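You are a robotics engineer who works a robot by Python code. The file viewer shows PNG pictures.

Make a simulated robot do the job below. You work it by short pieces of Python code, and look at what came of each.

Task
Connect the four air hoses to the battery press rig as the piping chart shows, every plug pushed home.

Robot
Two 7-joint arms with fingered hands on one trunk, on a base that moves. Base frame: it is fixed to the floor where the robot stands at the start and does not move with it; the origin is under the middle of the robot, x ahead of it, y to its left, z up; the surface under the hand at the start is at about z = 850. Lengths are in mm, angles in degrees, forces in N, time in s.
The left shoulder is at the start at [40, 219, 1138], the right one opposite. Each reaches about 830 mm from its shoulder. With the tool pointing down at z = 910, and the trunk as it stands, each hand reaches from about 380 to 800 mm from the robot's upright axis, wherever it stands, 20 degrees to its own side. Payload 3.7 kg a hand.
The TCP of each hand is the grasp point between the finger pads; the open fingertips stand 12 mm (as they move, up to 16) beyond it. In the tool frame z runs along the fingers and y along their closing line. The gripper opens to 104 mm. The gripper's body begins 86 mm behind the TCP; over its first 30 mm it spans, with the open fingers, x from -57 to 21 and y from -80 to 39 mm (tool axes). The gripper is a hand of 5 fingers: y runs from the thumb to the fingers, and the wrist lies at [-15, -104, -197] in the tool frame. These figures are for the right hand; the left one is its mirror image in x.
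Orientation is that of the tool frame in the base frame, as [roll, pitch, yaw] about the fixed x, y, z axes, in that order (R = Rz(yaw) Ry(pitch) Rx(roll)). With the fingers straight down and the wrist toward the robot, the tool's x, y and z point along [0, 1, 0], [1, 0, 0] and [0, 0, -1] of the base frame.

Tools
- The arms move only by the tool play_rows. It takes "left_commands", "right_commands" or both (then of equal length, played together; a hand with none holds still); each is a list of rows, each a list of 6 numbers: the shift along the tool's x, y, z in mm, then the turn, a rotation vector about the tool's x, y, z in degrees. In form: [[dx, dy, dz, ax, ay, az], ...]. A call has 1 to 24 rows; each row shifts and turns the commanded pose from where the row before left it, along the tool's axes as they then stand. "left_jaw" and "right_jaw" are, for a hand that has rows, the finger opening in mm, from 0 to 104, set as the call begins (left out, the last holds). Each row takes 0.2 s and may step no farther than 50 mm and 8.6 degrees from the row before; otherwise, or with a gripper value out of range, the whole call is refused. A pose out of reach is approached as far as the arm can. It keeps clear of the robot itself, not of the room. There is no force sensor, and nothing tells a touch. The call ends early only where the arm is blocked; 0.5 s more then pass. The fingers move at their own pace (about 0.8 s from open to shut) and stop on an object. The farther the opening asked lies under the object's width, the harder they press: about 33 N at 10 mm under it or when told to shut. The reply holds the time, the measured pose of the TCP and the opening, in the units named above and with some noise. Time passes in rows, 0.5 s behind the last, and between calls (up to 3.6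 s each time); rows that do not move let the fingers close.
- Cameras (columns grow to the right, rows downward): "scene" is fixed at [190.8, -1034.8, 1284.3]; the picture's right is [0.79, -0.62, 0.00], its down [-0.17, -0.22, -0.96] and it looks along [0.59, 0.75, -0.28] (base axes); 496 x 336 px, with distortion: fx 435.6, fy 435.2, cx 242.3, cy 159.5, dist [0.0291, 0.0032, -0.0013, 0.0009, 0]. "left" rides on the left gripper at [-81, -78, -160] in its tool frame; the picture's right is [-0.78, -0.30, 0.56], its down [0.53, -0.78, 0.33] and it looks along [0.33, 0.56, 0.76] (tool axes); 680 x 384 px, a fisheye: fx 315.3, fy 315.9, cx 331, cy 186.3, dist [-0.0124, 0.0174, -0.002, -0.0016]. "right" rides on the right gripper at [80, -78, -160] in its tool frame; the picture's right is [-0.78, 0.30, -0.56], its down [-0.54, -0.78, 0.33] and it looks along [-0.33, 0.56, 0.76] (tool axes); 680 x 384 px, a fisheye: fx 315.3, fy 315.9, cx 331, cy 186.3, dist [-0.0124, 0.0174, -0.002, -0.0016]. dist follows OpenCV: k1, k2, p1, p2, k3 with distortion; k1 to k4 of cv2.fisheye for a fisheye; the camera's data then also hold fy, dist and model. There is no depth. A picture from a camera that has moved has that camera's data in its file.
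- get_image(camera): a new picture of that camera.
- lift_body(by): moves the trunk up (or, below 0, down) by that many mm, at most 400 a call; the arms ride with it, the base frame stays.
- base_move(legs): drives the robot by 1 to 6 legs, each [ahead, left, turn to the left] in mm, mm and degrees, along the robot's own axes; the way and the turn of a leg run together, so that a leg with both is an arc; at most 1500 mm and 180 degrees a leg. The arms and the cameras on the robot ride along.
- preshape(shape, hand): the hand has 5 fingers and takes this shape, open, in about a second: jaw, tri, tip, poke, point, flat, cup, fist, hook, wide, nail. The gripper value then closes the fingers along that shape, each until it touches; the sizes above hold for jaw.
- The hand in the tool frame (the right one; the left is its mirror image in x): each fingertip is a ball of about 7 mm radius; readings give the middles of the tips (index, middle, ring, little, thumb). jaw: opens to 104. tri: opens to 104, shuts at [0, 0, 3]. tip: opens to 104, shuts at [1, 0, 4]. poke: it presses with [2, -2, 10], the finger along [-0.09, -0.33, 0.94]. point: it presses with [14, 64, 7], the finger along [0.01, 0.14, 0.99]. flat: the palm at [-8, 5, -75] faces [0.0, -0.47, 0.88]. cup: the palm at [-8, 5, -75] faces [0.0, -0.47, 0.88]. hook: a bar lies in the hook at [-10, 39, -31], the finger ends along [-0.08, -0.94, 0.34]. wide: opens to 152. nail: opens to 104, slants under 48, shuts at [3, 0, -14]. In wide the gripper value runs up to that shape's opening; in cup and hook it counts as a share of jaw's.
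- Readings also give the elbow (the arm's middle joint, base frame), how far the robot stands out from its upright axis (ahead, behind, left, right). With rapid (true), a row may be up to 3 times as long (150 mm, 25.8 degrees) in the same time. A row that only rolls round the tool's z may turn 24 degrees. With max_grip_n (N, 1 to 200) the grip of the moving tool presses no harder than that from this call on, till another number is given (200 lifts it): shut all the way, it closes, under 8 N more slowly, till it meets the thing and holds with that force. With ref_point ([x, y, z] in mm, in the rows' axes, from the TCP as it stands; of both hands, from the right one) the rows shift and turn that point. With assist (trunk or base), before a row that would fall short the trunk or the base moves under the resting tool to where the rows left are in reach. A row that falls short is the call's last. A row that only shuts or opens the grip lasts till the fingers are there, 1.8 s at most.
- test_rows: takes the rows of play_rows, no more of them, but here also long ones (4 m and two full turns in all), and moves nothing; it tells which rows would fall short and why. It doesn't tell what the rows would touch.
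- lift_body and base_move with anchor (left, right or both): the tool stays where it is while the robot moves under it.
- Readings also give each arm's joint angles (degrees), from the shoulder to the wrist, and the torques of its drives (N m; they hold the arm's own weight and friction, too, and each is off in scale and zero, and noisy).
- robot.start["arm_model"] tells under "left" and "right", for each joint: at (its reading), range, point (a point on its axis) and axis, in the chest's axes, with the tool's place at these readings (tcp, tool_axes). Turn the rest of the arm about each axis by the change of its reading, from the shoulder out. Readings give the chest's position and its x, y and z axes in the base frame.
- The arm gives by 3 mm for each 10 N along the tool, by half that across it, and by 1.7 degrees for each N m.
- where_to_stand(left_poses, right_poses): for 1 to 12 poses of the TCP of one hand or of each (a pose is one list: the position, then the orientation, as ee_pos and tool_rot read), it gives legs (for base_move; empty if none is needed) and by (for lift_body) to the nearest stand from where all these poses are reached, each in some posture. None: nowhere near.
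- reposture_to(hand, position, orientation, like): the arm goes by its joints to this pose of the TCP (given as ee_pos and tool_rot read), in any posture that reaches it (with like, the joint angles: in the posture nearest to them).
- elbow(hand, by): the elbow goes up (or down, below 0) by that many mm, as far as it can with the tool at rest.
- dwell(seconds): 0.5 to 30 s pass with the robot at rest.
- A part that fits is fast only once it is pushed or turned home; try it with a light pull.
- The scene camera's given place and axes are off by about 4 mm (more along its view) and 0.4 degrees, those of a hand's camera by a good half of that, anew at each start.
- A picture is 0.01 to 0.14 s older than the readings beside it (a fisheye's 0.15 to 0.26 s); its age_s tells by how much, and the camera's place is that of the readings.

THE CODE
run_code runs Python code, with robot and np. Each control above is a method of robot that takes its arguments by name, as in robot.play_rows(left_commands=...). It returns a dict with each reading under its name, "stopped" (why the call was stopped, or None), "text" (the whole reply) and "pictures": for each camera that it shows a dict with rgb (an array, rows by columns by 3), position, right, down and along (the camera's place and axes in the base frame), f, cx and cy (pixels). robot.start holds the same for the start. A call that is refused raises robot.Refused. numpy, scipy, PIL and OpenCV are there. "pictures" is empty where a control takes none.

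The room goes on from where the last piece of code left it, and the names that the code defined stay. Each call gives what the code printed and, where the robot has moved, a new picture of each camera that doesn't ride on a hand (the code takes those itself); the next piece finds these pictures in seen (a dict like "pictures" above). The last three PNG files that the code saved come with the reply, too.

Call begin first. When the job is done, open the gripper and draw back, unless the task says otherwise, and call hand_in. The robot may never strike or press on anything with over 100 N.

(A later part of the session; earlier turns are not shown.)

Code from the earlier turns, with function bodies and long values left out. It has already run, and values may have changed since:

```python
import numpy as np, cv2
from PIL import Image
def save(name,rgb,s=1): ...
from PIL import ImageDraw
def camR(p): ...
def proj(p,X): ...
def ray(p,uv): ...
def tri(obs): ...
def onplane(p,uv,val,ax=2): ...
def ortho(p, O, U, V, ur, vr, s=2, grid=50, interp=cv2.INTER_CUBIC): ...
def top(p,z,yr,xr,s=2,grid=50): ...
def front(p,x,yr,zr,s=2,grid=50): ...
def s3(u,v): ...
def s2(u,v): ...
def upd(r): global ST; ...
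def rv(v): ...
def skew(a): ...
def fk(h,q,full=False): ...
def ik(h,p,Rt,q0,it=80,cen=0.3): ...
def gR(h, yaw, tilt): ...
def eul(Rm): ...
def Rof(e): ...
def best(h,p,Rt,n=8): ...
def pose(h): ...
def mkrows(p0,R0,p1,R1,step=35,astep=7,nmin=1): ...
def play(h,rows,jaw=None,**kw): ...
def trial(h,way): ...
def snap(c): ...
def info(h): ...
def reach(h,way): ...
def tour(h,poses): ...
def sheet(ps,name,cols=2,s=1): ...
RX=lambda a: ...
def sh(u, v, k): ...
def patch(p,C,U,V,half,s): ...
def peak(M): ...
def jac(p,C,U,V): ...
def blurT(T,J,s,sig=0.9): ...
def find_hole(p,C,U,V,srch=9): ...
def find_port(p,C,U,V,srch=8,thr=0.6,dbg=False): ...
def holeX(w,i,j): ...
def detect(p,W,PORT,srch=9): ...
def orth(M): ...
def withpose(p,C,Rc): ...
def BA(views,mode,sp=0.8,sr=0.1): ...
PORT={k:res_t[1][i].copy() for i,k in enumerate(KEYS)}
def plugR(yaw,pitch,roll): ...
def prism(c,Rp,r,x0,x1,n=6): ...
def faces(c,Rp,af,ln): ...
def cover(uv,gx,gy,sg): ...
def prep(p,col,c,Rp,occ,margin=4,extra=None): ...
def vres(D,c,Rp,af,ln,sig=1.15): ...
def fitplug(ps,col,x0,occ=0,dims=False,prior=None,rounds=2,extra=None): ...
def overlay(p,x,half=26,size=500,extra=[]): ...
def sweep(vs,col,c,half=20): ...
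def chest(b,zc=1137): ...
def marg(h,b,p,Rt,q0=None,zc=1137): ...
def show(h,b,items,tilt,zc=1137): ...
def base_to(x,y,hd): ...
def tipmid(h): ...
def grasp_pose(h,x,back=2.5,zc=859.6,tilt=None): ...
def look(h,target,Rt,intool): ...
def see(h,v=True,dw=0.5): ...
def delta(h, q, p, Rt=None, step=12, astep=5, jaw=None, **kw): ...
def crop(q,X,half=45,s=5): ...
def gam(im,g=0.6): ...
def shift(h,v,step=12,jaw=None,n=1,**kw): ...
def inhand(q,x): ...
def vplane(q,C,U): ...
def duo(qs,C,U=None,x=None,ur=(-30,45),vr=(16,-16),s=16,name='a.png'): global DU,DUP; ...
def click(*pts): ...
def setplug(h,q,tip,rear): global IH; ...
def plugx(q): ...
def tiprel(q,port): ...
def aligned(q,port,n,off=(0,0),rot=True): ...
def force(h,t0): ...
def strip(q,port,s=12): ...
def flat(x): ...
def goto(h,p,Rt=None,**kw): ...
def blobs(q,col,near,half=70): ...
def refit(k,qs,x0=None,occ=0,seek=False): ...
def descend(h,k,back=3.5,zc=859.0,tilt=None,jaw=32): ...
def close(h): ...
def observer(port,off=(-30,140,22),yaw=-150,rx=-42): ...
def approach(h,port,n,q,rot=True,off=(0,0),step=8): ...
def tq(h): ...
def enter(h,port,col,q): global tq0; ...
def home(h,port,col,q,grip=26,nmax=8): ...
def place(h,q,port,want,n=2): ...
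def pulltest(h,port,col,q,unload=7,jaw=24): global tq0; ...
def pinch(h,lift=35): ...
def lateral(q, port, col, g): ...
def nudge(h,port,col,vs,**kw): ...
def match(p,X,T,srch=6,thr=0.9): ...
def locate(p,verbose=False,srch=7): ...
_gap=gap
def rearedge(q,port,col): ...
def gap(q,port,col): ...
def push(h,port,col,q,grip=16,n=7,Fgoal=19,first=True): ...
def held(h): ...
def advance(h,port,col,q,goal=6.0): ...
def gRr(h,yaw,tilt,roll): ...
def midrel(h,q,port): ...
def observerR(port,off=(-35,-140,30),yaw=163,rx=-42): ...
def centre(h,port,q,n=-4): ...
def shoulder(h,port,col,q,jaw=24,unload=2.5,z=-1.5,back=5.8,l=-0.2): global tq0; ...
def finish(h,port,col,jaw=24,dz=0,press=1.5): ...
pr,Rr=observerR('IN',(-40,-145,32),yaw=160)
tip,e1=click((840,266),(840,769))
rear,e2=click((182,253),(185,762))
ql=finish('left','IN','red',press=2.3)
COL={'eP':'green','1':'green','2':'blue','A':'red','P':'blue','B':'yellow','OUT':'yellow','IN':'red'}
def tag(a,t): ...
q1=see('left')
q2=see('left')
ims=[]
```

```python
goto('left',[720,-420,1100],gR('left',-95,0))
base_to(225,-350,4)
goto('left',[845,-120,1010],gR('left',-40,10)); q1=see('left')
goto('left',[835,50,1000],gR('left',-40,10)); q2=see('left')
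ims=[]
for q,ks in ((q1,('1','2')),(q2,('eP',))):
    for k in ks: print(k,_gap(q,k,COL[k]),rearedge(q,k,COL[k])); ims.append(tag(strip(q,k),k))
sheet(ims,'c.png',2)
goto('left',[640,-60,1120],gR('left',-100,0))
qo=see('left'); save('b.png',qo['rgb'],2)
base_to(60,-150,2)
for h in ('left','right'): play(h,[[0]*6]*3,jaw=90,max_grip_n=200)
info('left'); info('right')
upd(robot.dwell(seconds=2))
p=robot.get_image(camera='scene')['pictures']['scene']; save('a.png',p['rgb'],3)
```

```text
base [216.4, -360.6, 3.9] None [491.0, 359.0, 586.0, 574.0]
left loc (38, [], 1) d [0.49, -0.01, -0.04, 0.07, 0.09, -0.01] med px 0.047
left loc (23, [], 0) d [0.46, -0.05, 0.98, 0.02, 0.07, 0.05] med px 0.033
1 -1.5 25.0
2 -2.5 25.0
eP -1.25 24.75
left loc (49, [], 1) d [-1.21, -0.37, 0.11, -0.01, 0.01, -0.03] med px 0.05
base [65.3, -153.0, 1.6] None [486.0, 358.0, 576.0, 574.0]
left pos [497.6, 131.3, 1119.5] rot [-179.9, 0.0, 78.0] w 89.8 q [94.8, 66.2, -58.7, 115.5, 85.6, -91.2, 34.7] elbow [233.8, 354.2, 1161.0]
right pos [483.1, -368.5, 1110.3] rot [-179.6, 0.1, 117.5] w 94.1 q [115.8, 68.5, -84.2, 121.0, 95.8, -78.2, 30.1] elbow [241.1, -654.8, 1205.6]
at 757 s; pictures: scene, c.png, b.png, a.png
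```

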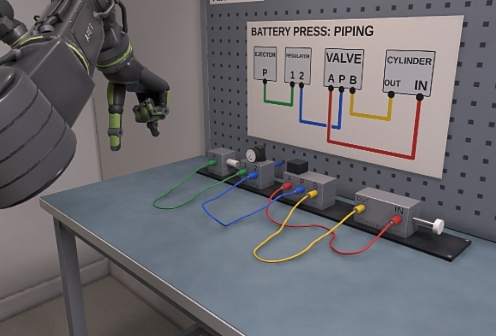

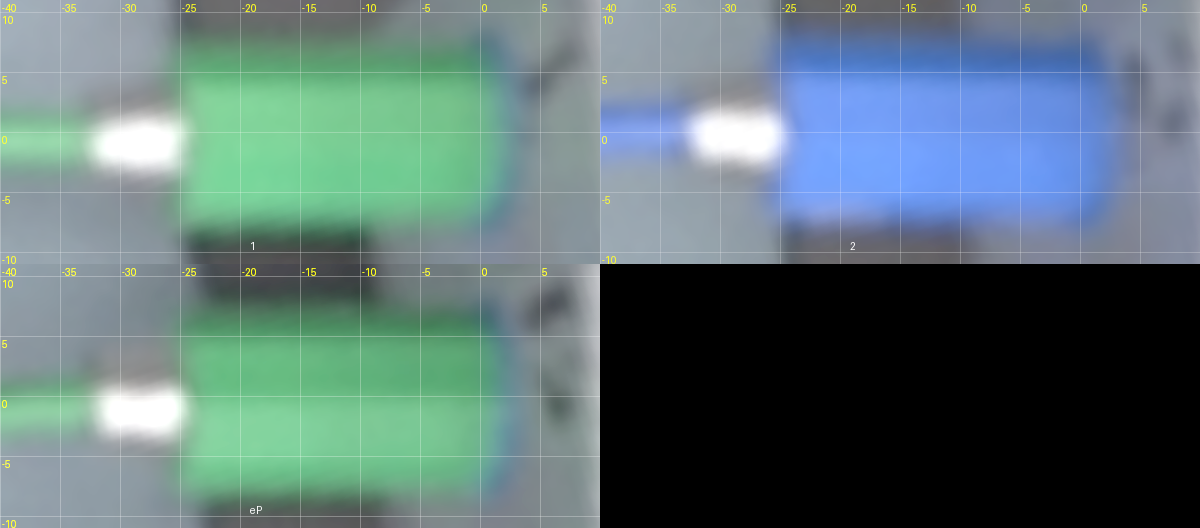

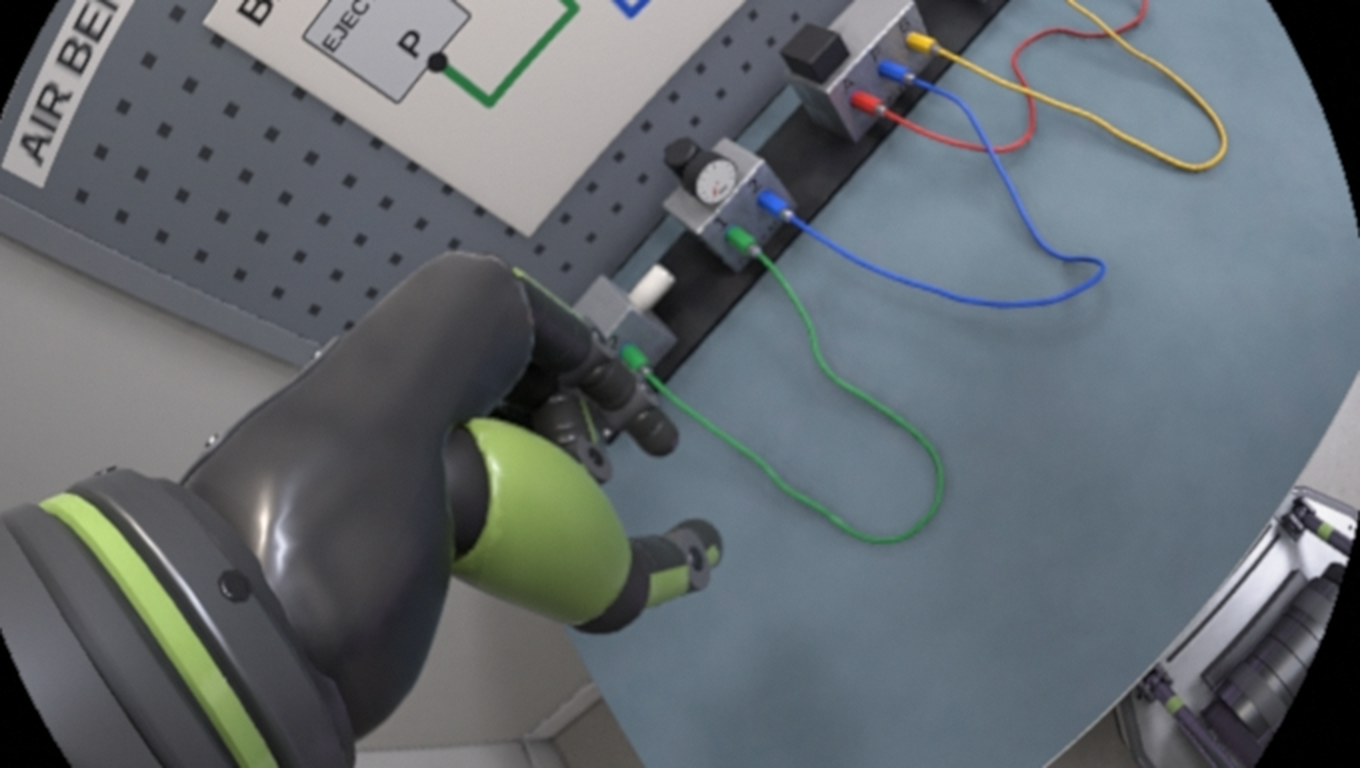

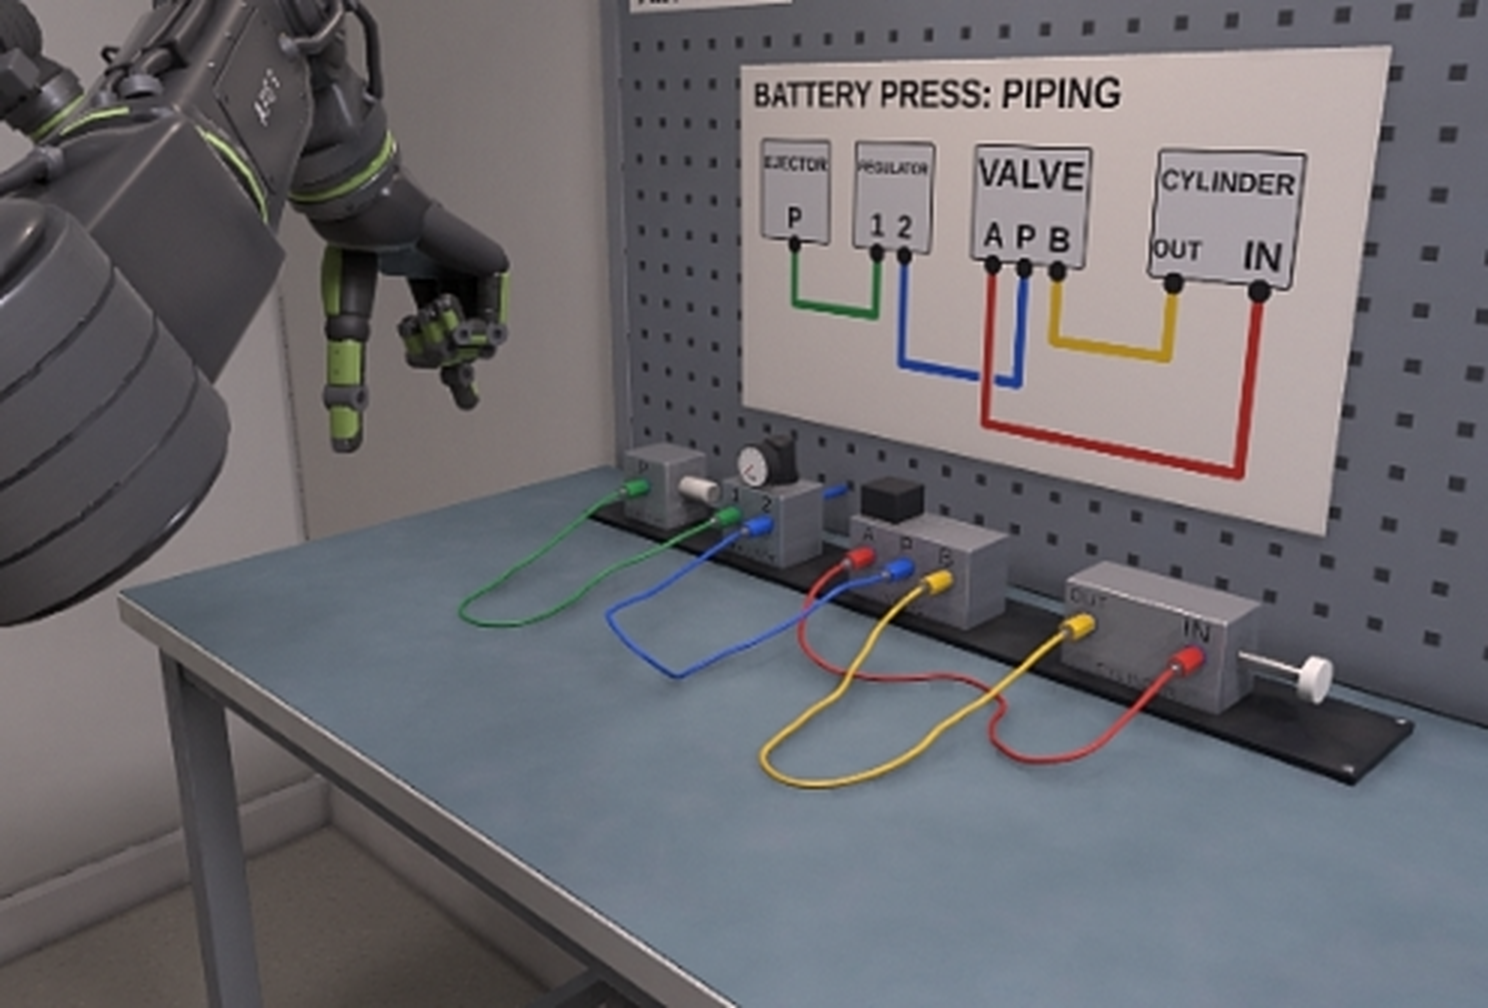

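Request:
hand_in()

```text
Handed in.
```

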